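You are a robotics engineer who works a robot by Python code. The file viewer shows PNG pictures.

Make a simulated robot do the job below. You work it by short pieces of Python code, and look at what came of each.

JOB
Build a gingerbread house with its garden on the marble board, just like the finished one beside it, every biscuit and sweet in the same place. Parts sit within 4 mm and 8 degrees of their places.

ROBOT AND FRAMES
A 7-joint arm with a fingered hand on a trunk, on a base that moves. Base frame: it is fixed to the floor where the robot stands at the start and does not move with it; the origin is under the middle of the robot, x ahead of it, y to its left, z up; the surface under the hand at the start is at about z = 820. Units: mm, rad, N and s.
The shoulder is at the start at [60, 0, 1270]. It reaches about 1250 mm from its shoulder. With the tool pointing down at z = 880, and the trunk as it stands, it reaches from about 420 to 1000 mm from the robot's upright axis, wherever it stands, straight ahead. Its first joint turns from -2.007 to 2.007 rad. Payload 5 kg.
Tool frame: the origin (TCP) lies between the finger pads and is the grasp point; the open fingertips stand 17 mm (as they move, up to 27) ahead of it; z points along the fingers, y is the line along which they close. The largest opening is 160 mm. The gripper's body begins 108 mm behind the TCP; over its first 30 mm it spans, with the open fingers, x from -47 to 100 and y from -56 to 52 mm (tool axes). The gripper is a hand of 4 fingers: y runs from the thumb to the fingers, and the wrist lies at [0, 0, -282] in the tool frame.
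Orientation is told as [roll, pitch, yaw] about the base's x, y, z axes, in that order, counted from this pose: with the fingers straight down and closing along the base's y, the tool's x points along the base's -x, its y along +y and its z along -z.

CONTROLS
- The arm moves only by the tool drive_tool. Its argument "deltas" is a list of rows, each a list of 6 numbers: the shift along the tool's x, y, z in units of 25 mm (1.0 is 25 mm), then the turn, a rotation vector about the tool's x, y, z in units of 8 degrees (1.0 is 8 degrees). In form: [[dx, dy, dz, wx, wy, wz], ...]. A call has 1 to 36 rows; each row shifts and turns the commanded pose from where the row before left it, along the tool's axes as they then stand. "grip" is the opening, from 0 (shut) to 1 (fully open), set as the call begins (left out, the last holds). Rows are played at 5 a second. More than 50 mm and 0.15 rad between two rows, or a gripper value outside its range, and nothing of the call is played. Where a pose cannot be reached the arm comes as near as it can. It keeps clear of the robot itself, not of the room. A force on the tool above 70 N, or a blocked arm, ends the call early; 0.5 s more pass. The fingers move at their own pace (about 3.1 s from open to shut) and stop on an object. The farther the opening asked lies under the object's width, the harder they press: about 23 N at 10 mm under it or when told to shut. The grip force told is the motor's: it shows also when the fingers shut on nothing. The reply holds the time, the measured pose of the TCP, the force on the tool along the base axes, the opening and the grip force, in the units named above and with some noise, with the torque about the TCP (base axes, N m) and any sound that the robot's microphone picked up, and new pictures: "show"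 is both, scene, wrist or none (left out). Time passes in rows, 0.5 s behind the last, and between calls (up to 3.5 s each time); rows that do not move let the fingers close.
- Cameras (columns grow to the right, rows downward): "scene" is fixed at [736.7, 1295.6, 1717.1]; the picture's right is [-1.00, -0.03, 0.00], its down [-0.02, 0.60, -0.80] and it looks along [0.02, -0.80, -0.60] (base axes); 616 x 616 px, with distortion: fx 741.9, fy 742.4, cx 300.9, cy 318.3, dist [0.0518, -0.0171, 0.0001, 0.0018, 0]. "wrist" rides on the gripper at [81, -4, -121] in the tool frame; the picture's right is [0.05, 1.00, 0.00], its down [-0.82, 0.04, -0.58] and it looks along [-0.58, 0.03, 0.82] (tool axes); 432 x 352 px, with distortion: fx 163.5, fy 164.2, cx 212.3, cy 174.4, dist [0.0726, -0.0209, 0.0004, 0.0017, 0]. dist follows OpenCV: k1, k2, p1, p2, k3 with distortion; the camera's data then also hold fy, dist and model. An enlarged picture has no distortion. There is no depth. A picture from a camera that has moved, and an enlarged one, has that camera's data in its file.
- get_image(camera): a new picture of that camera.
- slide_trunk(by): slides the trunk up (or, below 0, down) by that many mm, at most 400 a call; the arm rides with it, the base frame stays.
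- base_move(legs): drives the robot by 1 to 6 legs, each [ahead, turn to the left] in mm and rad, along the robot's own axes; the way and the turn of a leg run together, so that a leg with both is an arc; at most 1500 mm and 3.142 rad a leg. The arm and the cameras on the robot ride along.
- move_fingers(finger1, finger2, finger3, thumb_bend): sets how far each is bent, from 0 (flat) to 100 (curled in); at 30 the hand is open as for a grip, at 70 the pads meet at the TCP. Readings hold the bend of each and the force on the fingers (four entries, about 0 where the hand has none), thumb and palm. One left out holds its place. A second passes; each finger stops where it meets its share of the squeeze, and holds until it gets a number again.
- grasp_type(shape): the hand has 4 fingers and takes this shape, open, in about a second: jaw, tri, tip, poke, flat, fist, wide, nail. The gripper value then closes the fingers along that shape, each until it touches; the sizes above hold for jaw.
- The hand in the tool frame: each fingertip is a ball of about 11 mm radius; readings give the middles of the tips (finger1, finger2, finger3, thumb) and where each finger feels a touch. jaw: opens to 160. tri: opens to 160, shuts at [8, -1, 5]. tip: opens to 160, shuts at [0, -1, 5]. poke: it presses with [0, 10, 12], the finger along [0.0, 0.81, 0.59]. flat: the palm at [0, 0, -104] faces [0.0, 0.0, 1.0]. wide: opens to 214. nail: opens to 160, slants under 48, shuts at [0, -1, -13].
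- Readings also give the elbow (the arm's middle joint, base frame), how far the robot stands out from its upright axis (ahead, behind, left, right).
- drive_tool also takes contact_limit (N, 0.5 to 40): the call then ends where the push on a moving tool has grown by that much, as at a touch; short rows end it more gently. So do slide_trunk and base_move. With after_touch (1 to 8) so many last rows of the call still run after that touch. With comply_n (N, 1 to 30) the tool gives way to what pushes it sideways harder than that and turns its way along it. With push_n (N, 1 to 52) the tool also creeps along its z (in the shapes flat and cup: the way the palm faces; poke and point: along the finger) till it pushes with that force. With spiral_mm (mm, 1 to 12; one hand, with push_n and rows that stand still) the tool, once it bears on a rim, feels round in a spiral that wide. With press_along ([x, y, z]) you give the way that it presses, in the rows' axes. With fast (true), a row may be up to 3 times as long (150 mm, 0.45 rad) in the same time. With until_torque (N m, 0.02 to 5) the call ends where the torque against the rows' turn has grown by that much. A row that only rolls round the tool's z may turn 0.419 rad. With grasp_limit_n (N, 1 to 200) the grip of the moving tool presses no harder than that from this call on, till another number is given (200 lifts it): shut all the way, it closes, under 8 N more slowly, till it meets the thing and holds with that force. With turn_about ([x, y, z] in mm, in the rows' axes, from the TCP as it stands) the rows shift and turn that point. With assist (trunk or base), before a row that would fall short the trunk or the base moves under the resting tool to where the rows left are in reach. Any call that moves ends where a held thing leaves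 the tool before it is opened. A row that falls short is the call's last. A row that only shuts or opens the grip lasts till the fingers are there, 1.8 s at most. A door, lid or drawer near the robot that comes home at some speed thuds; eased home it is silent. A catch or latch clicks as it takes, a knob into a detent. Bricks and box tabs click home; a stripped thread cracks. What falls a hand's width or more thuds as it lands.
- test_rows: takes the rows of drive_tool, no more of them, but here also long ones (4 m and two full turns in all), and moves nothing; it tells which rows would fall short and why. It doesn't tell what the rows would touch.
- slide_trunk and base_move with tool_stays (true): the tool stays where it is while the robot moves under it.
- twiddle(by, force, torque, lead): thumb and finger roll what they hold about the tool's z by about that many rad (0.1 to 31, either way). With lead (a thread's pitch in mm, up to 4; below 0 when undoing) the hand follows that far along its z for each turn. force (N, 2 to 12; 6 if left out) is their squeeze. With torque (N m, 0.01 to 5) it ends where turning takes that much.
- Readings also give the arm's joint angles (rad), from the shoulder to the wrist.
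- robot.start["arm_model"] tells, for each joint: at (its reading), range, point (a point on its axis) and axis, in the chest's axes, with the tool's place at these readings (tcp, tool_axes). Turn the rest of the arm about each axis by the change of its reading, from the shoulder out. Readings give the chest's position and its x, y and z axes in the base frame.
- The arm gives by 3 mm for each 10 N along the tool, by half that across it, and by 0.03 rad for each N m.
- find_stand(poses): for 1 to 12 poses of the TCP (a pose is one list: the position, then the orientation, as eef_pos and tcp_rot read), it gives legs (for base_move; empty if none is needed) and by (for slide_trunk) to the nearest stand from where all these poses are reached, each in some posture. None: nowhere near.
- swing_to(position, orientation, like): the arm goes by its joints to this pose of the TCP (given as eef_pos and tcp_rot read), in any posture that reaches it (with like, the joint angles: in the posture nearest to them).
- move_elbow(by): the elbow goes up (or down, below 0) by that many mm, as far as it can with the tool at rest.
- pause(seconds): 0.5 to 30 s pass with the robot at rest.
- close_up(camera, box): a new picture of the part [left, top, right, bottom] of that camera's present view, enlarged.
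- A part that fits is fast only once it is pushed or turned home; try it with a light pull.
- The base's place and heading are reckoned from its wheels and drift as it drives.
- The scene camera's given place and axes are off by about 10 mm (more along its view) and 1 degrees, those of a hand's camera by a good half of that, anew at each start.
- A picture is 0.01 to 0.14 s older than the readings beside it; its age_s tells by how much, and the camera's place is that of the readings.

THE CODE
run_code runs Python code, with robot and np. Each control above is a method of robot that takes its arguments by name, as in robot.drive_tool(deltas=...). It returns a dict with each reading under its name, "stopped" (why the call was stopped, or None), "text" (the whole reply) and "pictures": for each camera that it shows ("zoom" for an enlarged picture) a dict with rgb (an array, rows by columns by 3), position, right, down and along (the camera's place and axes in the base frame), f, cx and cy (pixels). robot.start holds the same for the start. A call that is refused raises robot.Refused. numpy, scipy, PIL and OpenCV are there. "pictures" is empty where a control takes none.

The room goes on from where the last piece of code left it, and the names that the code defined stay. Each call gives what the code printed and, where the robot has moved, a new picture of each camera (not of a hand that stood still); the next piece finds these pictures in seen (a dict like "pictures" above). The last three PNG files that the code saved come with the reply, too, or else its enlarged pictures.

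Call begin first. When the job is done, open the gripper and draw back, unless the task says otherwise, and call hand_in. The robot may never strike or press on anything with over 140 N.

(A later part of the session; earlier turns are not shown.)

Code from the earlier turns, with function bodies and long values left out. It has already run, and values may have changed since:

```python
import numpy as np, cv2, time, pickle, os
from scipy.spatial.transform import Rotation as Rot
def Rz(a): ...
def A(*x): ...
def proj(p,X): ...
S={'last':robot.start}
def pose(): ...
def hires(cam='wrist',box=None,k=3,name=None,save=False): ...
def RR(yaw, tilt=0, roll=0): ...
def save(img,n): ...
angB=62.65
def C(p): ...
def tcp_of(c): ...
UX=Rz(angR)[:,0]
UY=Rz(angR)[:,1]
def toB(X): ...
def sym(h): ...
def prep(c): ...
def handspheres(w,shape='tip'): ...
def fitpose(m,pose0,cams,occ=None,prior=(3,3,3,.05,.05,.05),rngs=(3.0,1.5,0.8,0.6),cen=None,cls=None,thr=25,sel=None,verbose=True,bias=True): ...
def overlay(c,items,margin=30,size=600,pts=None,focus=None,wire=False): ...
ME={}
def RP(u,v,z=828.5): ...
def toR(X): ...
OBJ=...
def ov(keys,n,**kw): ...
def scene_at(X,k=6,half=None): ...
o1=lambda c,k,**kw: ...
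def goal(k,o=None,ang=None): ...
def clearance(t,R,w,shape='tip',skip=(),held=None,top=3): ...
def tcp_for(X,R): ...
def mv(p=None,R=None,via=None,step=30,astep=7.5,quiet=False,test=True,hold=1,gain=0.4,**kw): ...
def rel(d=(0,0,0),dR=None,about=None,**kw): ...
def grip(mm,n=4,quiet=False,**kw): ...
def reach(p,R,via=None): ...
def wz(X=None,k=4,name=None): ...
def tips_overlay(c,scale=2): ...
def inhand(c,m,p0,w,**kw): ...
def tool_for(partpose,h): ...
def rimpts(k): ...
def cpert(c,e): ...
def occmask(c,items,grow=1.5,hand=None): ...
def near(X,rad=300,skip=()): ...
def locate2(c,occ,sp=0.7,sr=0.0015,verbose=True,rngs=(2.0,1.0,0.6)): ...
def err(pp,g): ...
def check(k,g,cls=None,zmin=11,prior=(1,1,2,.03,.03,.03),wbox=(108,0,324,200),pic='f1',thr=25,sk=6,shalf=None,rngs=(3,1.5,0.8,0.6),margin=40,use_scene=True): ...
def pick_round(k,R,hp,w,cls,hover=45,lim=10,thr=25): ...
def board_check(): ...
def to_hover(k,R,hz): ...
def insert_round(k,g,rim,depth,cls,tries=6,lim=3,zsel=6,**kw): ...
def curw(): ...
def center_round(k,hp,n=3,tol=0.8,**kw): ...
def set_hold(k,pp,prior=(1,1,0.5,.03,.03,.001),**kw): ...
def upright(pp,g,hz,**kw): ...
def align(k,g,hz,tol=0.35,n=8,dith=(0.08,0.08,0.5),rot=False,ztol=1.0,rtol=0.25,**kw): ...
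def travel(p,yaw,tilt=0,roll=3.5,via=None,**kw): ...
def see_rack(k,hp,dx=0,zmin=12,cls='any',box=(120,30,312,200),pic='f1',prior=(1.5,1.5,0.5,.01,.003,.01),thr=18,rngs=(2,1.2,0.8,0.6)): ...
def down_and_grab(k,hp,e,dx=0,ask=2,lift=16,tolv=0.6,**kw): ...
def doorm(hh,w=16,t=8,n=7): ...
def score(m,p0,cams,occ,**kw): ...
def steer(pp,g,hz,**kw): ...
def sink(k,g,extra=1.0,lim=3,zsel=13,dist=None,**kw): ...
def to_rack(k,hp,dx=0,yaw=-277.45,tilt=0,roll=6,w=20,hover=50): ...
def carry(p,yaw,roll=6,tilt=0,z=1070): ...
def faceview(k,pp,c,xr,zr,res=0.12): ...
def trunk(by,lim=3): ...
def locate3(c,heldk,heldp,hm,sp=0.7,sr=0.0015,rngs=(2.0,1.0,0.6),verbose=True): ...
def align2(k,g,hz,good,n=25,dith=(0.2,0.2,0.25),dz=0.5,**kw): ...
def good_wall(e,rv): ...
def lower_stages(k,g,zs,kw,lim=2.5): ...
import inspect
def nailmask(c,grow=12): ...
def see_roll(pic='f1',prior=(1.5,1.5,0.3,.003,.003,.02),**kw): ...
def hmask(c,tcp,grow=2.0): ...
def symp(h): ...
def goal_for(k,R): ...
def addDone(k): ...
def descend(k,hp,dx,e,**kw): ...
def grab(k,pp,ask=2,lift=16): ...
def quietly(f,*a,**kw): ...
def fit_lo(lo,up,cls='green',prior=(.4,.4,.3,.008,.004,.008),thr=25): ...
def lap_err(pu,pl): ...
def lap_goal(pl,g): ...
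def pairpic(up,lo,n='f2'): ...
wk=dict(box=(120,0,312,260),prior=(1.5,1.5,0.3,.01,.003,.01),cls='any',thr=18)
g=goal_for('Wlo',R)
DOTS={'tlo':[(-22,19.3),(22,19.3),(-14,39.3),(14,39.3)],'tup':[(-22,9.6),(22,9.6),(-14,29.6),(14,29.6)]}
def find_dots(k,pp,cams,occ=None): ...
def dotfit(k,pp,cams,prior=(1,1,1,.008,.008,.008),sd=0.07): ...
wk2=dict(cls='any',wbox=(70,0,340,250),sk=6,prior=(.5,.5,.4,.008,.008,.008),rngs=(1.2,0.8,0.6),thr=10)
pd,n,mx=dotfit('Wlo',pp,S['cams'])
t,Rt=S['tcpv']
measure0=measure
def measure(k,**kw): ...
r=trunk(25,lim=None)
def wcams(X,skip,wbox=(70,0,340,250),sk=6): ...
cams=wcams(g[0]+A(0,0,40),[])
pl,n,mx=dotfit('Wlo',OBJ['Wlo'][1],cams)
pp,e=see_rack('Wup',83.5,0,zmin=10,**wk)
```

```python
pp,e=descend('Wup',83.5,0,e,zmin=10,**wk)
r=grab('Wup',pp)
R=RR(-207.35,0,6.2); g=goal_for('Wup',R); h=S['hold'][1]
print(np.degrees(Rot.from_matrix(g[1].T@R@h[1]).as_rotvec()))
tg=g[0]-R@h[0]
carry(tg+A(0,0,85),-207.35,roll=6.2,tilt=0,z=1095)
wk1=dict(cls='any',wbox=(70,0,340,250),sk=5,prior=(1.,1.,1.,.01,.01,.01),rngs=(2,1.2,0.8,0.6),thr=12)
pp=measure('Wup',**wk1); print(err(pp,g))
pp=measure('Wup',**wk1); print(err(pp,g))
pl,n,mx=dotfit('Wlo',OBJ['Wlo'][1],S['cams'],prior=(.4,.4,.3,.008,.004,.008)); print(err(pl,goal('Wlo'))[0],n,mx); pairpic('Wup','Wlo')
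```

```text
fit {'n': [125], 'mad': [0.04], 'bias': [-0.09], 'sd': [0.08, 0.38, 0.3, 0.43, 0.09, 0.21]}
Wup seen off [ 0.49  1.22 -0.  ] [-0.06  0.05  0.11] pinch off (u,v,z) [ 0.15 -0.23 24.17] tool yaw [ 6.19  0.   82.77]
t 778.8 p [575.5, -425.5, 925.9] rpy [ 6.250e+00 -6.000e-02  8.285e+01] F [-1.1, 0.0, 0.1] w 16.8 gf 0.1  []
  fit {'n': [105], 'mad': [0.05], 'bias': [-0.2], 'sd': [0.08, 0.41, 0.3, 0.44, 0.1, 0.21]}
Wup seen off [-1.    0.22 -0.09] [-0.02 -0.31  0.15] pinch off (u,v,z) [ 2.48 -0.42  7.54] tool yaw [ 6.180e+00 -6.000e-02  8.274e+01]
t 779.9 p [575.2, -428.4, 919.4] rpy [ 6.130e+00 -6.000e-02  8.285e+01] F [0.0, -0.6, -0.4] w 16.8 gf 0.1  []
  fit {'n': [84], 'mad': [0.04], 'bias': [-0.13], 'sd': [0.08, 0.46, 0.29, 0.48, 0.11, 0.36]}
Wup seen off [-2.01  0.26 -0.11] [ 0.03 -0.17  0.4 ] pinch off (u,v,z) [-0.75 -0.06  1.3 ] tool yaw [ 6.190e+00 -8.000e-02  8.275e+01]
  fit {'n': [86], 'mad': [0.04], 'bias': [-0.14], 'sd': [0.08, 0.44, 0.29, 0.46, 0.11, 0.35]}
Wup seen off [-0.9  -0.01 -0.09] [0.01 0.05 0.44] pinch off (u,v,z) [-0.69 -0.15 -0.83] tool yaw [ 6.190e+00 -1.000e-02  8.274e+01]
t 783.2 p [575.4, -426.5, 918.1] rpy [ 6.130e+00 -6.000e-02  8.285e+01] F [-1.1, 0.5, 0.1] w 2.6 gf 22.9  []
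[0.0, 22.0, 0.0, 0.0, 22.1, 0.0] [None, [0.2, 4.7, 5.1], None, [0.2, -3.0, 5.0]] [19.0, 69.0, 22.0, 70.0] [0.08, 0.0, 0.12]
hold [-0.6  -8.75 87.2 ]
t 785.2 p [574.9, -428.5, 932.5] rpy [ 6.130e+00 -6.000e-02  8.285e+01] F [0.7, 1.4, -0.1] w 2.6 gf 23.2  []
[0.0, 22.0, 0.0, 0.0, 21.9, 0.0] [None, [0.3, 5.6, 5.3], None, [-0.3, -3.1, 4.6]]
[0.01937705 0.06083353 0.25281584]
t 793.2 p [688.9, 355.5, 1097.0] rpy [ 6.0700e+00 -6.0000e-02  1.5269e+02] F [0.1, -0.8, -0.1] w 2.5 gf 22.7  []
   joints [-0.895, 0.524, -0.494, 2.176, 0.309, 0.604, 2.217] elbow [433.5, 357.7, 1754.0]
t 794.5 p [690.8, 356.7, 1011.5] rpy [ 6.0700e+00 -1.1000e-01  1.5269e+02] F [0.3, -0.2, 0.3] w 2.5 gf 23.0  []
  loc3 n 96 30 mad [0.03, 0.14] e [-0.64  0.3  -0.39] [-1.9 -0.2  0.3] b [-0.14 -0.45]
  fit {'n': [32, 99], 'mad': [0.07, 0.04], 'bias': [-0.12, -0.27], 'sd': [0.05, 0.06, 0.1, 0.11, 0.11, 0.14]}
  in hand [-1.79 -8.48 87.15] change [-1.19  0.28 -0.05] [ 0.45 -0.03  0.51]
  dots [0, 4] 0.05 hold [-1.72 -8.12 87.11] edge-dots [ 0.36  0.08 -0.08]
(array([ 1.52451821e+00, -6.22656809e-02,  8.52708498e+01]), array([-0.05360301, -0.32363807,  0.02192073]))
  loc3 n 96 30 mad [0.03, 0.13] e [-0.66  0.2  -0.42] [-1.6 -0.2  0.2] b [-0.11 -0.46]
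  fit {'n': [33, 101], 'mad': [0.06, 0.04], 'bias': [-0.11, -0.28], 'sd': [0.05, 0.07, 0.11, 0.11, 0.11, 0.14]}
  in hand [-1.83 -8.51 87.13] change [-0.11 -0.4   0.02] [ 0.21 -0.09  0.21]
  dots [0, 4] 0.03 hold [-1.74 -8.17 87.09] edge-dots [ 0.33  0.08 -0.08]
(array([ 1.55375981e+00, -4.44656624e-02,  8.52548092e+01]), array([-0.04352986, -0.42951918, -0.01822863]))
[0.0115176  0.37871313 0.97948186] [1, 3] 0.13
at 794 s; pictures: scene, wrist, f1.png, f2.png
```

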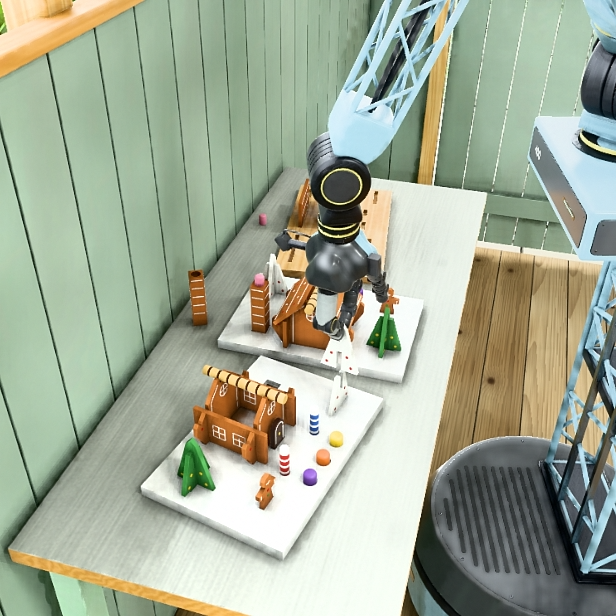

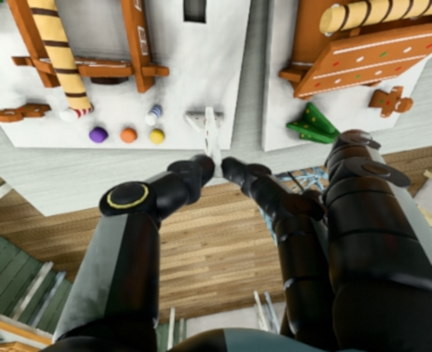

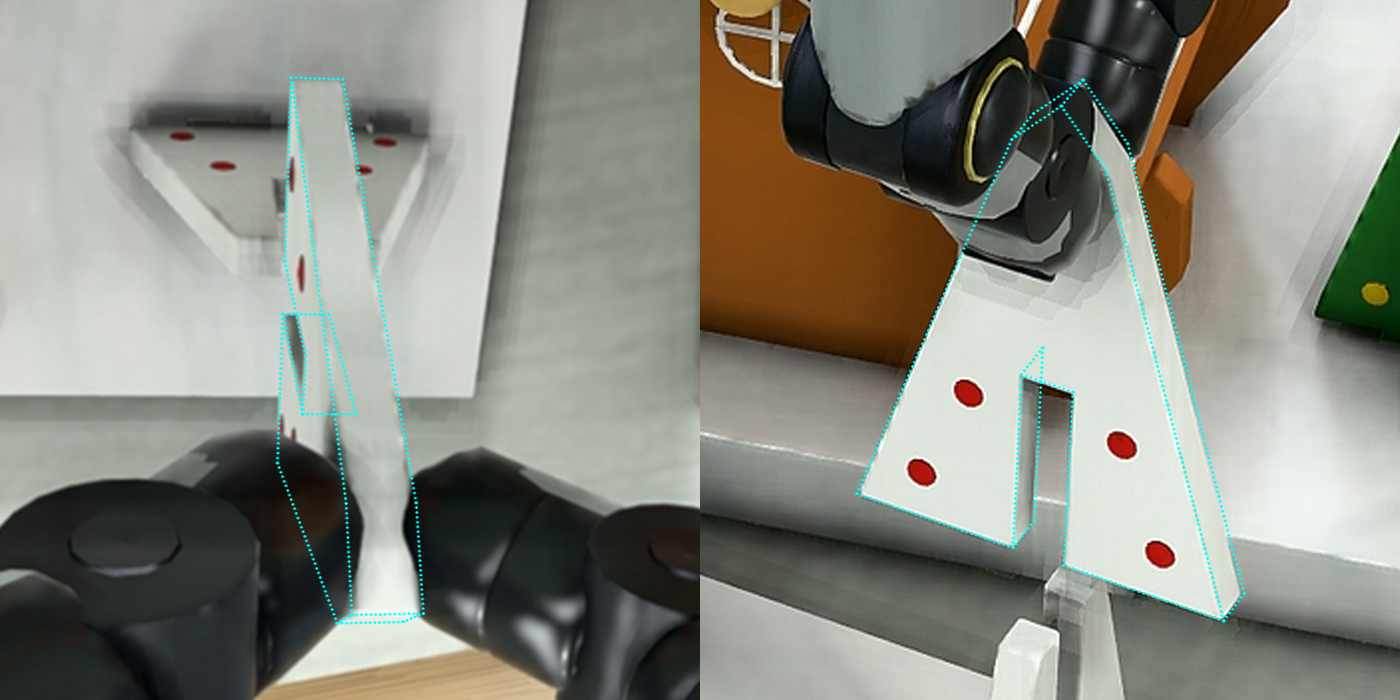

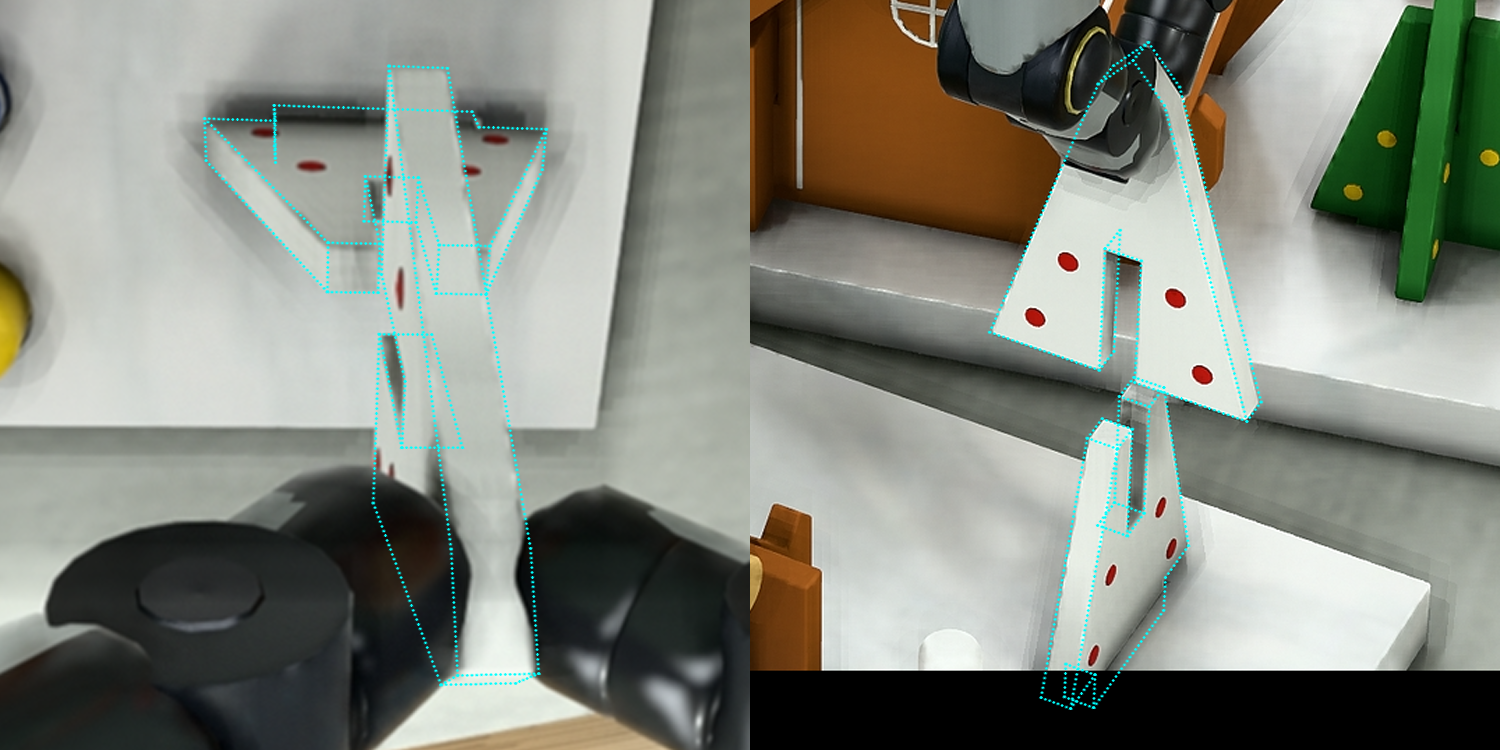

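```python
def find_dots(k,pp,cams,dbg=False):
    obs=[]
    for ci,c in enumerate(cams):
        im=c['rgb'].astype(np.float32); ratio=(im[...,0]-0.5*(im[...,1]+im[...,2]))/(im[...,0]+20)
        sg=np.sign((c['position']-pp[0])@pp[1][:,1])
        for x,z in DOTS[OBJ[k][0]]:
            P=A(x,sg*4.3,z); X=pp[0]+pp[1]@P; u=proj(c,X); sc=c['f']/((X-c['position'])@c['along']); rad=int(6.5*sc)
            x0,y0=int(u[0])-rad,int(u[1])-rad
            if x0<0 or y0<0 or x0+2*rad>=im.shape[1] or y0+2*rad>=im.shape[0]: continue
            sl=(slice(y0,y0+2*rad+1),slice(x0,x0+2*rad+1))
            w=np.where((im[sl][...,1]-im[sl][...,2])/(im[sl][...,0]+20)<0.12,ratio[sl],0)
            yy,xx=np.mgrid[sl]; nearm=np.hypot(xx-u[0],yy-u[1])<1.6*sc
            top=w[nearm].max()
            if top<0.13:
                if dbg: print(ci,P,'faint',top)
                continue
            n,lab,st,cen=cv2.connectedComponentsWithStats((w>0.5*top).astype(np.uint8))
            j=1+np.argmin(np.linalg.norm(cen[1:]+A(x0,y0)-u,axis=1)); ww=w*(lab==j); q=A((ww*xx).sum(),(ww*yy).sum())/ww.sum()
            ring=np.array([proj(c,pp[0]+pp[1]@(P+2.7*A(np.cos(a),0,np.sin(a)))) for a in np.linspace(0,6.28,24)])
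            L=np.ptp(ring,axis=0); got=st[j,2:4]; ax=int(np.argmax(L))
            if dbg: print(ci,P,round(float(top),2),((q-u)/sc).round(2),round(got[ax]/L[ax],2))
            if np.linalg.norm(q-u)/sc>2.5 or not 0.75<got[ax]/L[ax]<1.35: continue
            obs.append((ci,P,q,sc))
    return obs
find_dots('Wup',pp,S['cams'],True); find_dots('Wlo',pl,S['cams'],True)
pd,n,mx=dotfit('Wup',pp,S['cams'],prior=(.5,.5,.4,.006,.006,.006)); print(err(pd,g),n,mx)
pl,n,mx=dotfit('Wlo',OBJ['Wlo'][1],S['cams'],prior=(.4,.4,.3,.008,.004,.008)); print(err(pl,goal('Wlo'))[0],n,mx)
```

```text
0 [-22.   -4.3   9.6] 0.52 [-0.11 -0.04] 0.68
0 [22.  -4.3  9.6] 0.44 [-0.22 -0.54] 0.43
0 [-14.   -4.3  29.6] 0.59 [-0.07  0.02] 0.7
0 [14.  -4.3 29.6] 0.31 [-0.11 -1.44] 0.28
1 [-22.   -4.3   9.6] 0.83 [0.01 0.01] 0.97
1 [22.  -4.3  9.6] 0.82 [0.   0.01] 1.01
1 [-14.   -4.3  29.6] 0.83 [-0.01 -0.03] 0.95
1 [14.  -4.3 29.6] 0.85 [ 0.01 -0.  ] 1.0
0 [-22.    4.3  19.3] 0.66 [-0.09  0.26] 0.76
0 [22.   4.3 19.3] 0.68 [0.07 0.14] 0.87
0 [-14.    4.3  39.3] 0.73 [-0.01  0.35] 0.79
0 [14.   4.3 39.3] 0.71 [0.67 0.33] 0.52
1 [22.  -4.3 19.3] 0.8 [-0.12  0.  ] 0.88
1 [-14.   -4.3  39.3] 0.82 [ 0.03 -0.04] 0.99
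1 [14.  -4.3 39.3] 0.82 [-0.1   0.07] 0.94
(array([ 1.58717701e+00, -2.81077568e-02,  8.52710584e+01]), array([-0.02956414, -0.47975788, -0.04308234])) [0, 4] 0.02
[0.10614548 0.46564444 1.09210005] [3, 3] 0.15
at 794 s; pictures: none, as the robot has not moved
```

```python
src=inspect.getsource(find_dots).replace("not 0.75<got","not (0.62 if ci==0 else 0.8)<got"); exec(src)
def fit_wlo():
    pl,n,mx=dotfit('Wlo',OBJ['Wlo'][1],S['cams'],prior=(.3,.3,.2,.006,.003,.006)); OBJ['Wlo'][1]=pl
    print('  Wlo',n,mx,toB(pl[0]+pl[1]@A(0,0,44.6)).round(2),toB(pl[0]+pl[1]@A(0,0,78.8)).round(2),'lap',np.round(lap_err(OBJ['Wup'][1],pl),2)); return pl
wk2=dict(cls='any',wbox=(70,0,340,250),sk=4,prior=(.5,.5,.4,.008,.008,.008),rngs=(1.2,0.8,0.6),thr=10)
pp=measure('Wup',**wk2); pl=fit_wlo(); g2=lap_goal(pl,g)
steer(pp,g2,73,step=8)
pp,ok=align2('Wup',g2,73,lambda e,rv: abs(e[0])<0.45 and abs(e[1])<0.45 and np.abs(rv).max()<0.7,n=12,dith=(0.1,0.1,0.1),**wk2)
pl=fit_wlo(); g2=lap_goal(pl,g)
if ok:
    pp,e,r=lower_stages('Wup',g2,[39],wk2,lim=2); pl=fit_wlo()
pairpic('Wup','Wlo')
```

```text
loc3 n 96 30 mad [0.04, 0.12] e [-0.68  0.21 -0.42] [-1.7 -0.3  0.2] b [-0.11 -0.45]
  fit {'n': [40, 99], 'mad': [0.07, 0.04], 'bias': [-0.15, -0.27], 'sd': [0.05, 0.05, 0.09, 0.11, 0.11, 0.14]}
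  in hand [-1.79 -8.46 87.12] change [-0.05 -0.28  0.03] [ 0.08 -0.12  0.15]
  dots [2, 4] 0.04 hold [-1.73 -8.23 86.98] edge-dots [ 0.21  0.07 -0.16]
  Wlo [3, 4] 0.17 [-127.91  107.4    35.76] [-127.96  107.4    69.95] lap [ 1.28 -0.46  0.02]
t 795.1 p [690.4, 356.8, 1000.1] rpy [6.4700e+00 1.1000e-01 1.5275e+02] F [0.1, -0.5, -0.9] w 2.5 gf 22.6  []
Wup err [-0.17, -0.13, 73.08] rot [-0.36, -0.11, -0.07] 0.02 [2, 4] OK
  loc3 n 89 32 mad [0.04, 0.13] e [0.24 0.05 1.2 ] [-0.5 -0.5  0.8] b [-0.06 -0.31]
  fit {'n': [38, 122], 'mad': [0.07, 0.06], 'bias': [-0.18, -0.27], 'sd': [0.04, 0.06, 0.1, 0.1, 0.09, 0.14]}
  in hand [-1.51 -8.39 87.  ] change [ 0.22 -0.16  0.01] [0.03 0.09 0.02]
  dots [2, 4] 0.02 hold [-1.58 -8.27 86.71] edge-dots [ 0.09 -0.08 -0.3 ]
  Wlo [3, 4] 0.16 [-127.87  107.4    35.81] [-127.91  107.39   70.01] lap [-0.29 -0.12 -0.12]
t 797.8 p [690.4, 356.1, 964.8] rpy [6.4700e+00 1.1000e-01 1.5275e+02] F [-0.4, 0.3, -0.3] w 2.5 gf 22.8  []
   chest 1338.1 -> 1306.6 [-0.792, 0.703, -0.37, 2.168, 0.415, 0.429, 2.142]
   -> Wup [-0.05 -0.45 38.8 ] [-0.5   0.03  0.25] 0.19 [2, 4] hold [-1.6  -8.05 86.65]
  Wlo [4, 2] 0.13 [-127.88  107.47   35.82] [-127.88  107.55   70.02] lap [-0.06 -0.53  0.3 ]
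at 798 s; pictures: scene, wrist, f1.png, f2.png
```

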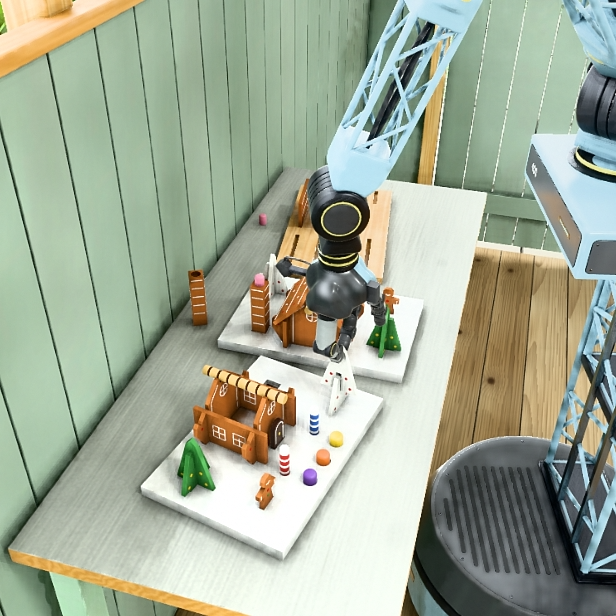

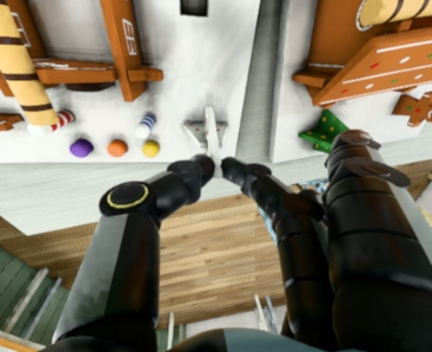

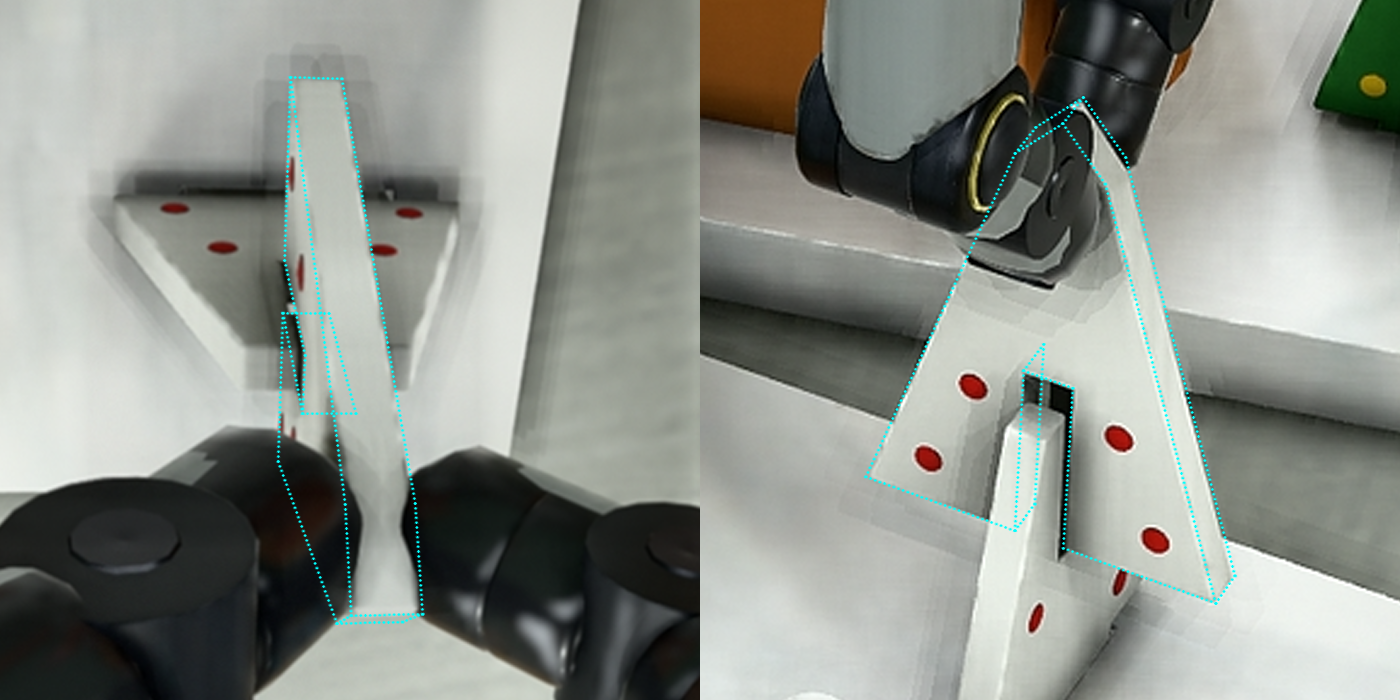

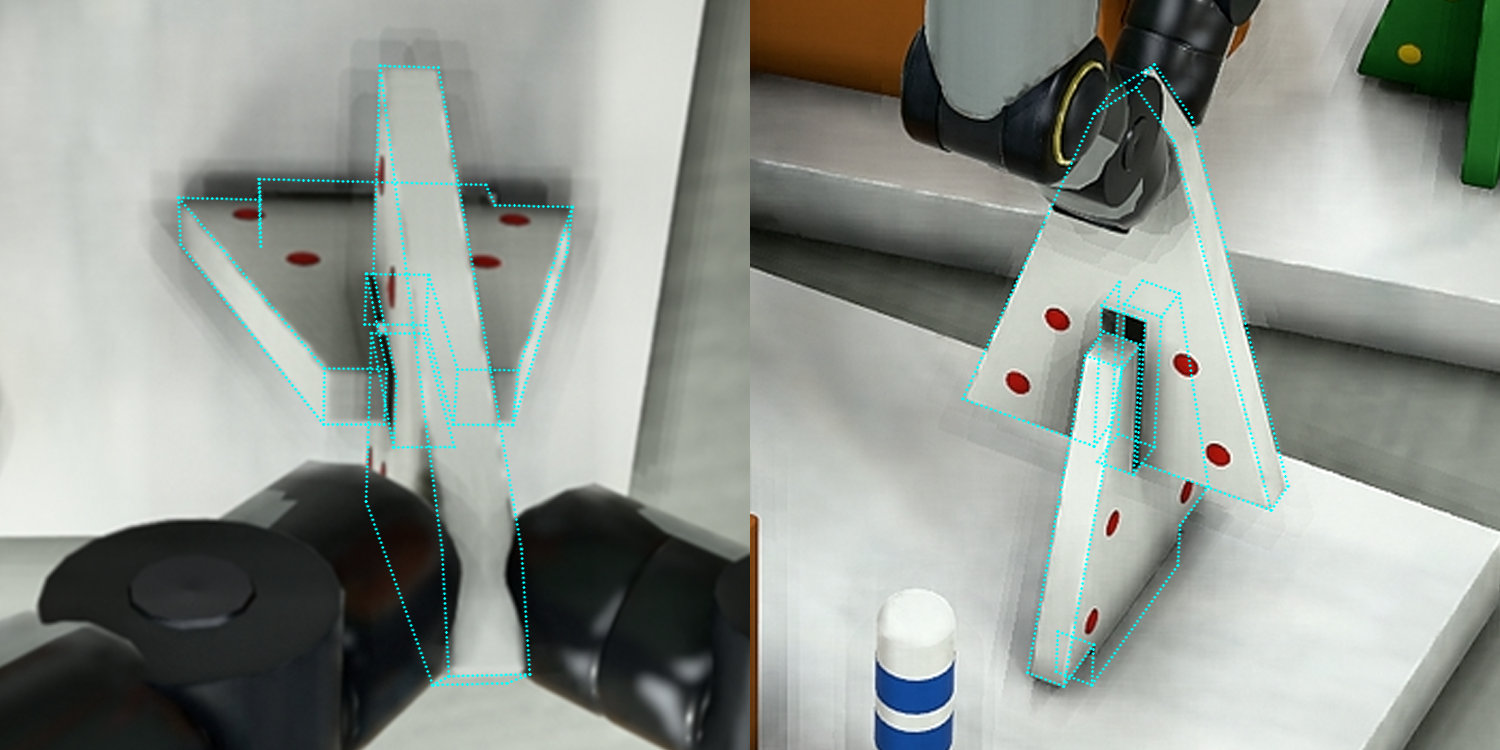

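```python
g2=lap_goal(pl,g)
pp,ok=align2('Wup',g2,39,lambda e,rv: abs(e[0])<0.35 and abs(e[1])<0.3 and np.abs(rv).max()<0.8,n=12,dith=(0.08,0.08,0.08),dz=0.3,**wk2)
pl=fit_wlo()
if ok:
    pp,e,r=lower_stages('Wup',g2,[28],wk2,lim=2); pl=fit_wlo(); print(r['force'])
    if not r['stopped']:
        pp,e,r=lower_stages('Wup',g2,[12,3.0],wk2,lim=2); print(r['force'],r['finger forces'])
pairpic('Wup','Wlo')
```

```text
Wup err [-0.11, -0.55, 38.8] rot [-0.55, 0.09, 0.31] 0.18 [2, 4] 
Wup err [-0.22, 0.31, 39.6] rot [0.18, -0.18, -0.32] 0.13 [2, 4] 
Wup err [-0.26, 0.13, 38.38] rot [0.11, -0.13, -0.25] 0.13 [2, 4] OK
  loc3 n 57 29 mad [0.02, 0.08] e [-0.55  0.52  0.24] [-0.3 -0.  -0.2] b [ 0.09 -0.51]
  fit {'n': [34, 111], 'mad': [0.07, 0.04], 'bias': [-0.13, -0.19], 'sd': [0.03, 0.1, 0.12, 0.12, 0.08, 0.2]}
  in hand [-1.64 -8.42 86.74] change [ 0.01 -0.28 -0.09] [ 0.12 -0.23  0.47]
  dots [2, 4] 0.13 hold [-1.56 -8.11 86.66] edge-dots [ 0.3   0.08 -0.11]
  Wlo [4, 3] 0.2 [-127.97  107.49   35.71] [-128.14  107.6    69.91] lap [-0.09  0.11 -0.14]
t 800.2 p [690.8, 355.6, 955.2] rpy [  6.25  -0.52 152.12] F [0.1, -0.2, -0.7] w 2.5 gf 23.1  []
   chest 1306.6 -> 1296.1 [-0.782, 0.705, -0.367, 2.164, 0.433, 0.438, 2.126]
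   -> Wup [-0.25  0.14 28.29] [ 0.24 -0.18 -0.46] 0.13 [2, 4] hold [-1.68 -8.21 87.19]
  Wlo [4, 2] 0.21 [-128.    107.54   35.73] [-127.97  107.66   69.93] lap [-0.27  0.07 -0.26]
[0.1, -0.2, -0.7]
t 801.8 p [691.4, 356.2, 939.1] rpy [  6.25  -0.52 152.12] F [-0.8, -0.1, -0.5] w 2.5 gf 23.0  []
   chest 1296.1 -> 1279.6 [-0.784, 0.705, -0.368, 2.164, 0.431, 0.44, 2.126]
   -> Wup [-0.23  0.19 11.55] [ 0.23 -0.06 -0.16] 0.2 [2, 4] hold [-1.65 -7.94 86.78]
t 802.9 p [691.5, 355.7, 930.0] rpy [  6.25  -0.52 152.12] F [0.4, 0.8, -0.5] w 2.5 gf 22.2  []
   chest 1279.6 -> 1271.2 [-0.78, 0.703, -0.367, 2.164, 0.428, 0.44, 2.129]
   -> Wup [-0.38 -0.2   3.23] [ 0.23 -0.2  -0.45] 0.09 [2, 4] hold [-1.62 -8.23 87.12]
[0.4, 0.8, -0.5] [0.0, 21.9, 0.0, 0.1, 21.9, 0.1]
at 803 s; pictures: scene, wrist, f1.png, f2.png
```

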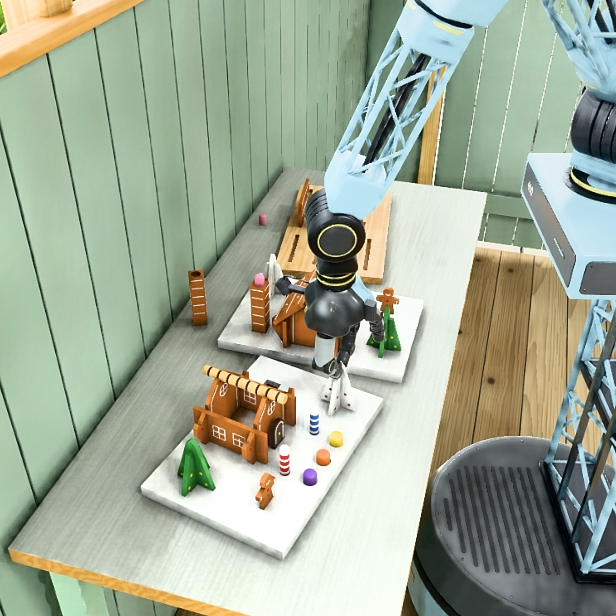

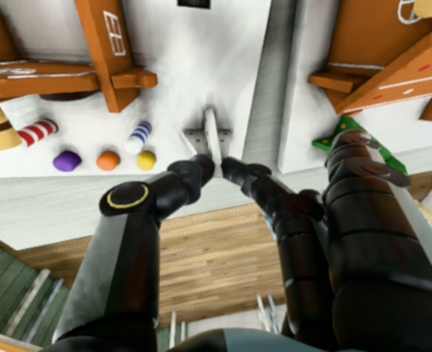

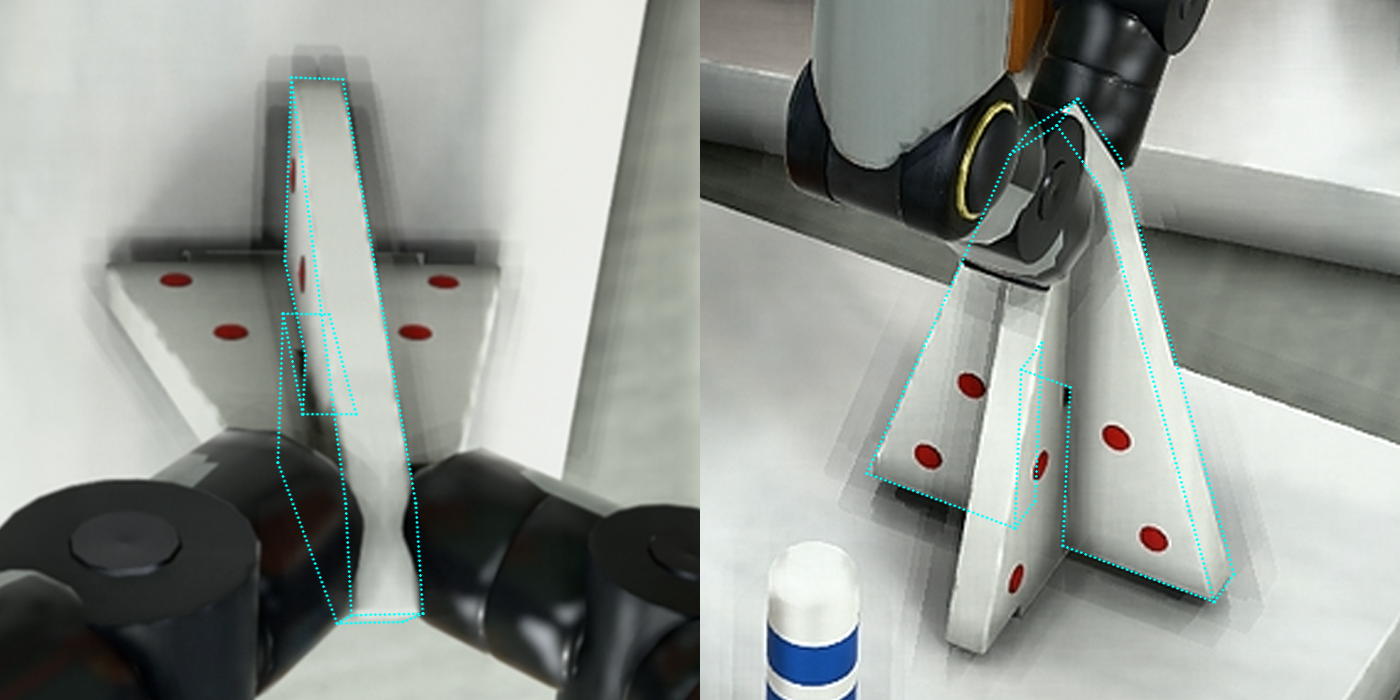

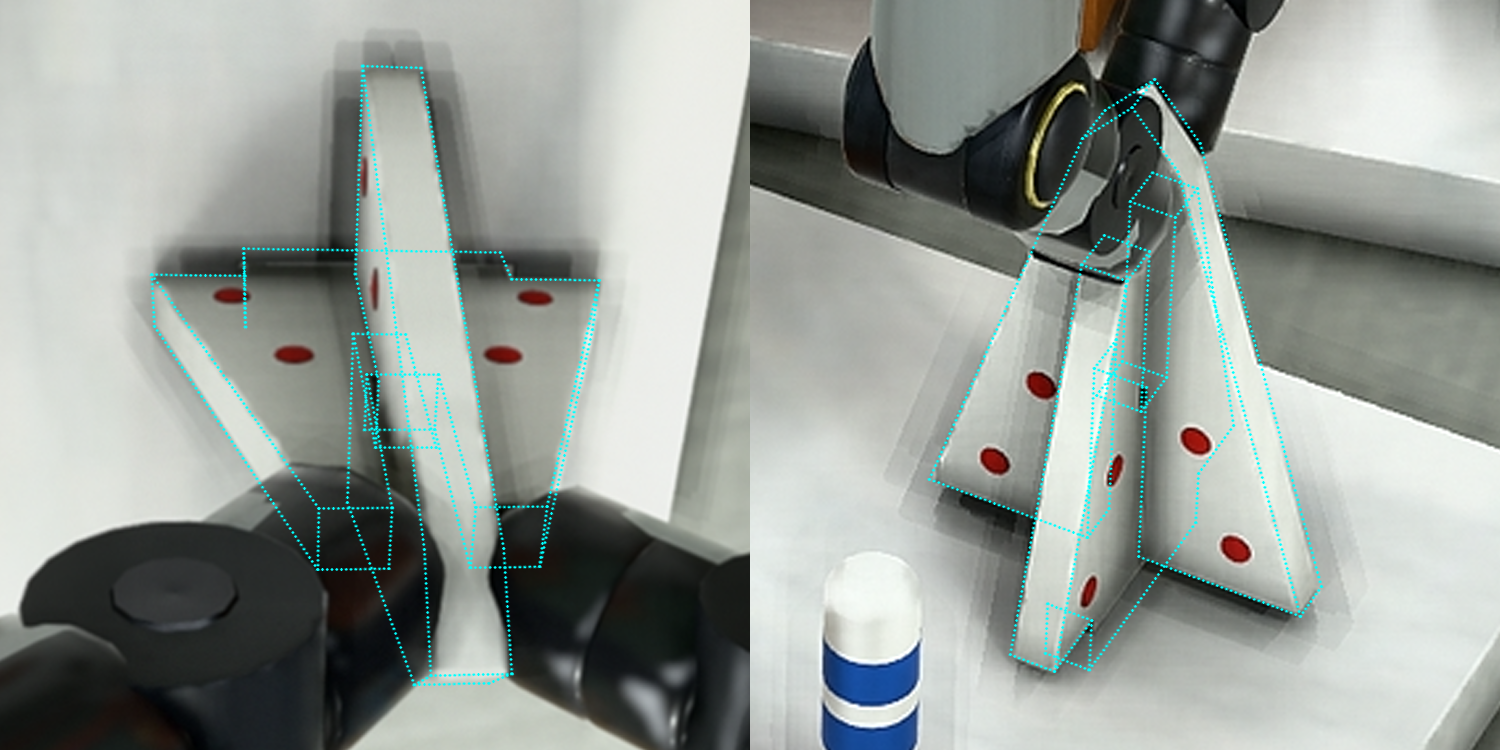

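```python
r=grip(20,n=5); S['hold']=None
r=trunk(50,lim=None); addDone('Wup')
cams=wcams(g[0]+A(0,0,45),[],sk=5); pu,n,mx=dotfit('Wup',(OBJ['Wup'][1][0]-A(0,0,3),OBJ['Wup'][1][1]),cams); OBJ['Wup'][1]=pu; print(err(pu,g),n,mx); pl=fit_wlo(); pairpic('Wup','Wlo','f1')
mv(S['cmd'][0]+A(0,0,90),quiet=True)
for w in(145,134): 
    hs=A(handspheres(w)); print(w,hs[hs[:,4]==0][[0,6,16,-1],:4].round(1).tolist(),hs[hs[:,4]==1][[0,5,15,-2,-1],:4].round(1).tolist())
r=grip(146,n=8); print(r['fingertips'],r['bend'])
c=prep(C(hires('wrist',[0,0,432,352],k=2))); mk=hmask(c,tcp_of(c),0); a=c['rgb'].copy(); a[mk>0]=a[mk>0]//2+A(100,0,0).astype(np.uint8)
t,Rt=pose(); c2=prep(scene_at(t+A(0,0,40),k=2.5)); mk=hmask(c2,(t,Rt),0); b=c2['rgb'].copy(); b[mk>0]=b[mk>0]//2+A(100,0,0).astype(np.uint8)
save(np.hstack([cv2.resize(a,(756,616)),b]),'f2')
```

```text
t 805.1 p [691.5, 355.8, 929.9] rpy [  6.25  -0.52 152.12] F [-0.2, 0.4, 1.0] w 22.1 gf 0.1  []
t 806.3 p [691.3, 355.2, 979.6] rpy [  6.25  -0.52 152.12] F [0.8, 0.0, 0.7] w 22.1 gf 0.0  []
   chest 1271.2 -> 1319.1 [-0.784, 0.703, -0.368, 2.166, 0.431, 0.442, 2.124]
  loc3 n 81 29 mad [0.03, 0.09] e [-0.18  0.5   0.32] [-0.6 -0.4 -0.1] b [ 0.11 -0.51]
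(array([-0.52005415,  0.02930618,  0.88685352]), array([-0.24660348, -0.00690811, -0.23121865])) [2, 4] 0.19
  Wlo [4, 2] 0.13 [-127.95  107.49   35.8 ] [-127.91  107.59   70.  ] lap [-0.62 -0.46  0.02]
145 [[0.0, 83.0, 6.0, 11.0], [0.0, 84.7, -16.1, 11.5], [0.0, 74.3, -56.1, 12.5], [0.0, 40.0, -104.0, 14.0]] [[0.0, -85.0, 4.0, 13.0], [0.0, -86.8, -16.1, 13.0], [0.0, -76.3, -55.1, 15.0], [0.0, -40.0, -104.0, 16.0], [0.0, -89.0, 12.0, 9.0]]
134 [[0.0, 77.5, 6.0, 11.0], [0.0, 80.7, -15.5, 11.5], [0.0, 72.6, -55.4, 12.5], [0.0, 40.0, -104.0, 14.0]] [[0.0, -79.5, 4.0, 13.0], [0.0, -82.3, -15.8, 13.0], [0.0, -72.1, -58.2, 15.1], [0.0, -40.0, -104.0, 16.0], [0.0, -83.5, 12.0, 9.0]]
t 811.4 p [689.7, 355.1, 1069.1] rpy [  6.59  -0.52 152.18] F [-1.5, 0.1, 0.2] w 146.2 gf 0.0  []
[[30.1, 124.7, -14.6], [0.4, 83.3, 5.9], [-30.3, 125.3, -14.3], [0.0, -84.9, 4.4]] [2.0, 33.0, 2.0, 34.0]
at 811 s; pictures: scene, wrist, f1.png, f2.png
```

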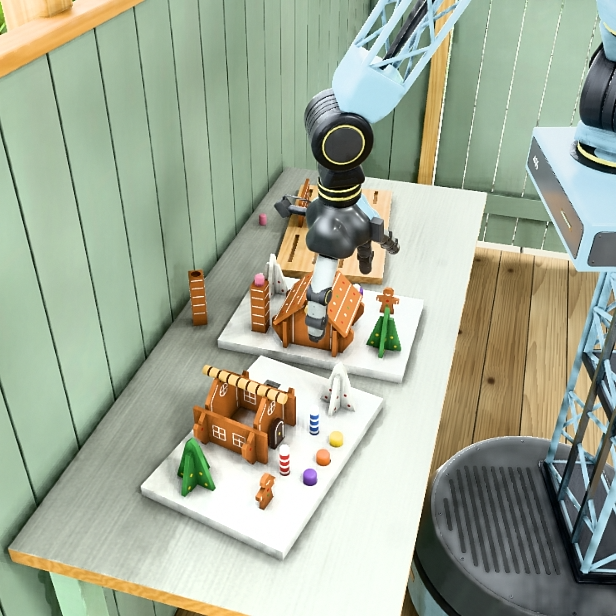

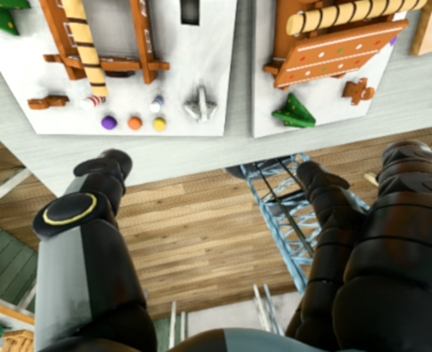

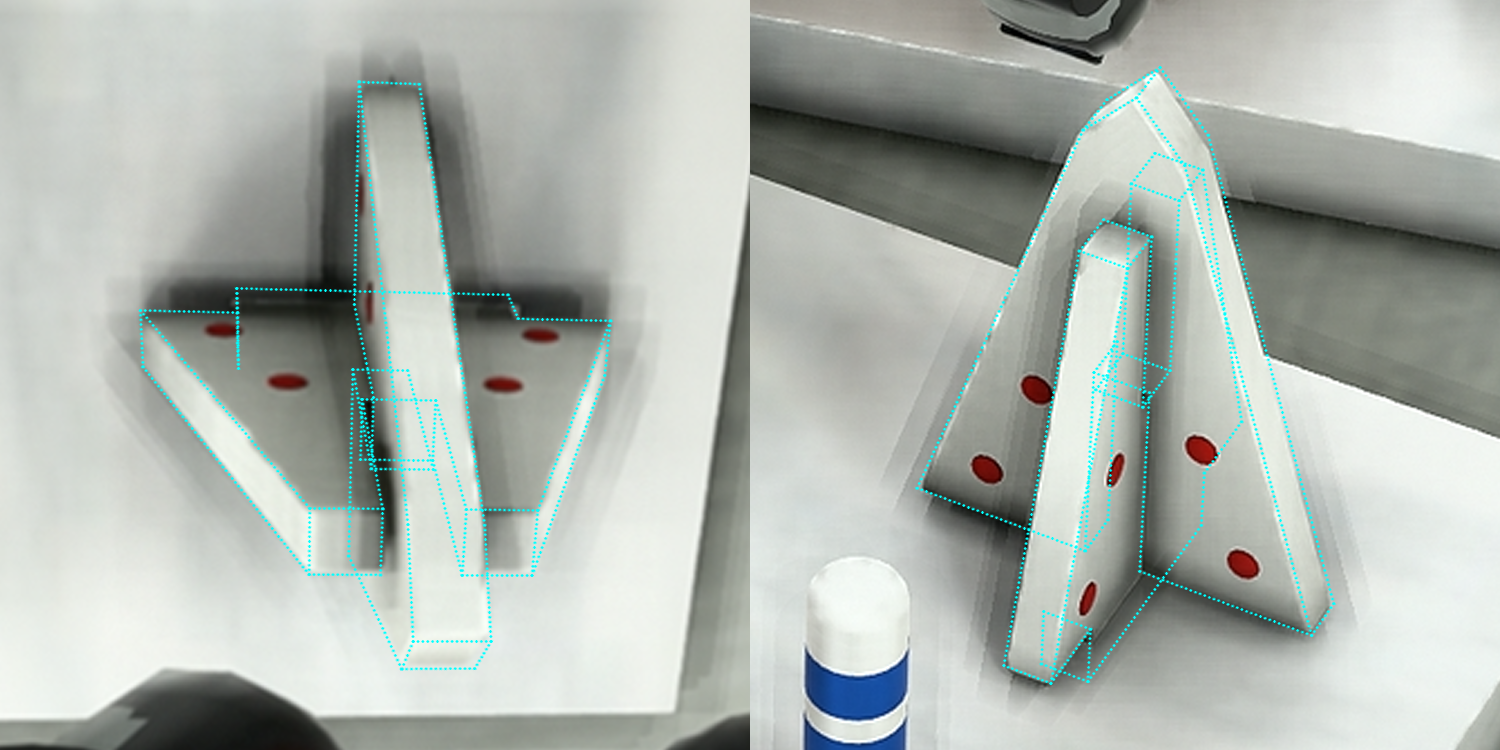

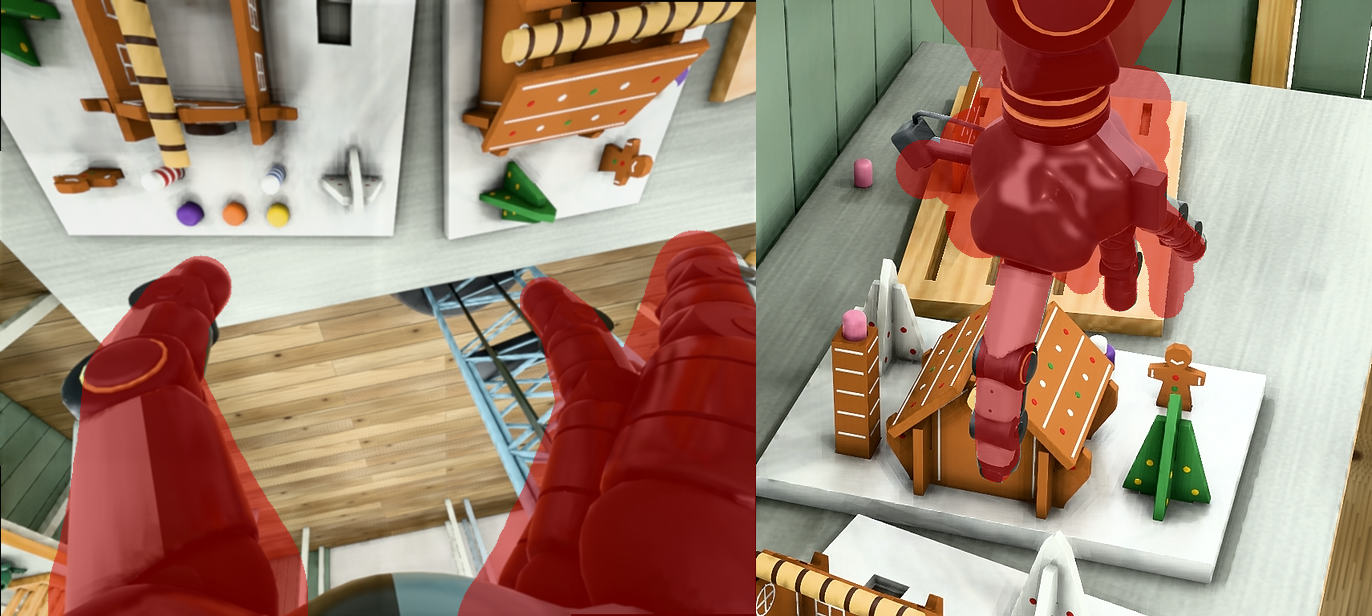

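```python
for q in('r3','r4'): OBJ[q][1]=(A(OBJ[q][1][0][0],OBJ[q][1][0][1],829.8),OBJ[q][1][1])
HP=39.0
def roofplan(q,gk_,face,th,w=146,pr=True):
    yr,tr=(-7.45,th) if face else (-187.45,-th)
    Rr=RR(yr,tr,0.7); p=OBJ[q][1]; t=tcp_for(p[0]+p[1]@A(0,0,HP),Rr); h=(Rr.T@(p[0]-t),Rr.T@p[1])
    yb=-117.35 if (gk_=='rR')==face else 62.65
    Rb=RR(yb,th-45 if face else 45-th,0.7); g=goal(gk_)
    if (Rb@h[1])[:,0]@g[1][:,0]<0: g=(g[0],g[1]@Rz(180))
    tb=g[0]-Rb@h[0]
    if pr:
        print(q,gk_,'face' if face else 'ridge',th,'rot check',np.degrees(Rot.from_matrix(g[1].T@Rb@h[1]).as_rotvec()).round(1),'decor normal',(g[1]@p[1].T@UY@Rz(angB)).round(2))
        print('   rack ',clearance(t,Rr,w,skip=[q]+(['r3'] if q=='r4' else []),top=3)); print('   house',clearance(tb,Rb,w,skip=[q],top=4))
    return (t,Rr,yr,tr),(tb,Rb,yb,g)
for th in(25,30,35):
    roofplan('r3','rR',True,th); roofplan('r4','rL',False,th); roofplan('r4','rL',True,th)
print(UY,UX)
```

```text
r3 rR face 25 rot check [-0.  0.  0.] decor normal [ 0.71 -0.    0.71]
   rack  [(7.7, 'rack', 6), (21.7, 'r4', 6), (23.0, 'table', 6)]
   house [(-4.5, 'roll', 6), (11.5, 'cR', 1), (13.2, 'wR', 1), (22.8, 'gB', 6)]
r4 rL ridge 25 rot check [-0.  0. -0.] decor normal [-0.71  0.    0.71]
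   rack  [(7.7, 'rack', 6), (23.0, 'table', 6), (83.5, 'wall', 6)]
   house [(-4.6, 'roll', 6), (11.3, 'cB', 1), (13.5, 'wL', 0), (22.9, 'gB', 6)]
r4 rL face 25 rot check [-0.  0. -0.] decor normal [-0.71  0.    0.71]
   rack  [(7.7, 'rack', 6), (23.0, 'table', 6), (78.5, 'pink', 6)]
   house [(-4.7, 'roll', 6), (12.8, 'wL', 1), (19.0, 'cB', 0), (23.2, 'gF', 6)]
r3 rR face 30 rot check [-0.  0.  0.] decor normal [ 0.71 -0.    0.71]
   rack  [(5.4, 'rack', 6), (20.7, 'table', 6), (22.6, 'r4', 6)]
   house [(-3.2, 'roll', 6), (11.4, 'cR', 1), (13.2, 'wR', 1), (23.7, 'gF', 1)]
r4 rL ridge 30 rot check [-0.  0. -0.] decor normal [-0.71  0.    0.71]
   rack  [(5.4, 'rack', 6), (20.7, 'table', 6), (84.7, 'wall', 6)]
   house [(-3.2, 'roll', 6), (11.3, 'cB', 1), (13.5, 'wL', 0), (23.7, 'gB', 0)]
r4 rL face 30 rot check [-0.  0. -0.] decor normal [-0.71  0.    0.71]
   rack  [(5.4, 'rack', 6), (20.7, 'table', 6), (80.4, 'pink', 6)]
   house [(-3.3, 'roll', 6), (12.8, 'wL', 1), (19.0, 'cB', 0), (23.7, 'gB', 1)]
r3 rR face 35 rot check [-0. -0.  0.] decor normal [ 0.71 -0.    0.71]
   rack  [(3.2, 'rack', 6), (18.5, 'table', 6), (23.7, 'r4', 6)]
   house [(-1.7, 'roll', 6), (11.4, 'cR', 1), (13.2, 'wR', 1), (23.7, 'gF', 1)]
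r4 rL ridge 35 rot check [-0.  0. -0.] decor normal [-0.71  0.    0.71]
   rack  [(3.2, 'rack', 6), (18.5, 'table', 6), (86.1, 'wall', 6)]
   house [(-1.4, 'roll', 6), (11.3, 'cB', 1), (13.5, 'wL', 0), (23.7, 'gB', 0)]
r4 rL face 35 rot check [-0.  0. -0.] decor normal [-0.71  0.    0.71]
   rack  [(3.2, 'rack', 6), (18.5, 'table', 6), (82.4, 'pink', 6)]
   house [(-1.5, 'roll', 6), (12.8, 'wL', 1), (19.0, 'cB', 0), (23.7, 'gB', 1)]
[-0.99155839  0.12966094  0.        ] [0.12966094 0.99155839 0.        ]
at 811 s; pictures: none, as the robot has not moved
```

```python
TH=35
(t,Rr,yr,tr),(tb,Rb,yb,g)=roofplan('r3','rR',True,TH,pr=False)
for dz in(60,40,25,10,0): print(dz,clearance(t+A(0,0,dz),Rr,146,top=3))
mv(S['cmd'][0]+A(0,0,20),quiet=True)
travel([650,-100,1090],-100,10,0.7,via=[[680,150,1090]])
travel(t+A(0,0,130),yr,tr,0.7)
mv(t+A(0,0,60),Rr,hold=2)
rk=dict(box=(60,0,372,260),prior=(1.5,1.5,1.0,.01,.003,.005),cls='brown',thr=18,zmin=9)
pp,e=see_rack('r3',HP,0,**rk)
c=prep(C(hires('wrist',[90,60,340,260],k=4)))
save(faceview('r3',pp,c,(-75,75),(-5,80),res=0.12),'f2')
```

```text
60 [(19.7, 'r3', 1), (45.0, 'r4', 6), (63.2, 'rack', 6)]
40 [(6.8, 'r3', 1), (31.2, 'r4', 6), (43.2, 'rack', 6)]
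25 [(5.8, 'r3', 0), (24.9, 'r4', 6), (28.2, 'rack', 6)]
10 [(5.8, 'r3', 0), (13.2, 'rack', 6), (23.6, 'r4', 6)]
0 [(3.2, 'rack', 6), (5.7, 'r3', 0), (18.5, 'table', 6)]
t 816.6 p [650.7, -101.5, 1090.0] rpy [  0.63 -10.03 -99.98] F [0.7, -0.3, -0.4] w 146.2 gf 0.0  []
   joints [0.262, 0.391, -0.199, 2.311, -0.236, 0.396, -0.066] elbow [455.6, 80.2, 1763.4]
t 820.2 p [700.1, -325.6, 1004.9] rpy [  1.03 -34.89  -7.56] F [-0.1, 0.3, 0.5] w 146.2 gf 0.0  []
   joints [0.637, 0.784, -0.405, 2.091, -1.326, -0.719, -0.885] elbow [528.8, -92.4, 1643.9]
t 821.4 p [701.9, -327.1, 931.5] rpy [  0.52 -35.07  -7.33] F [0.0, 0.1, -0.4] w 146.2 gf 0.1  []
  fit {'n': [147], 'mad': [0.05], 'bias': [-0.17], 'sd': [0.24, 0.08, 0.27, 0.09, 0.13, 0.16]}
r3 seen off [-0.13  0.04 -1.3 ] [-0.07 -0.11 -0.02] pinch off (u,v,z) [-0.68 -0.08 59.33] tool yaw [  0.49 -35.06  -7.3 ]
at 821 s; pictures: scene, wrist, f1.png, f2.png
```

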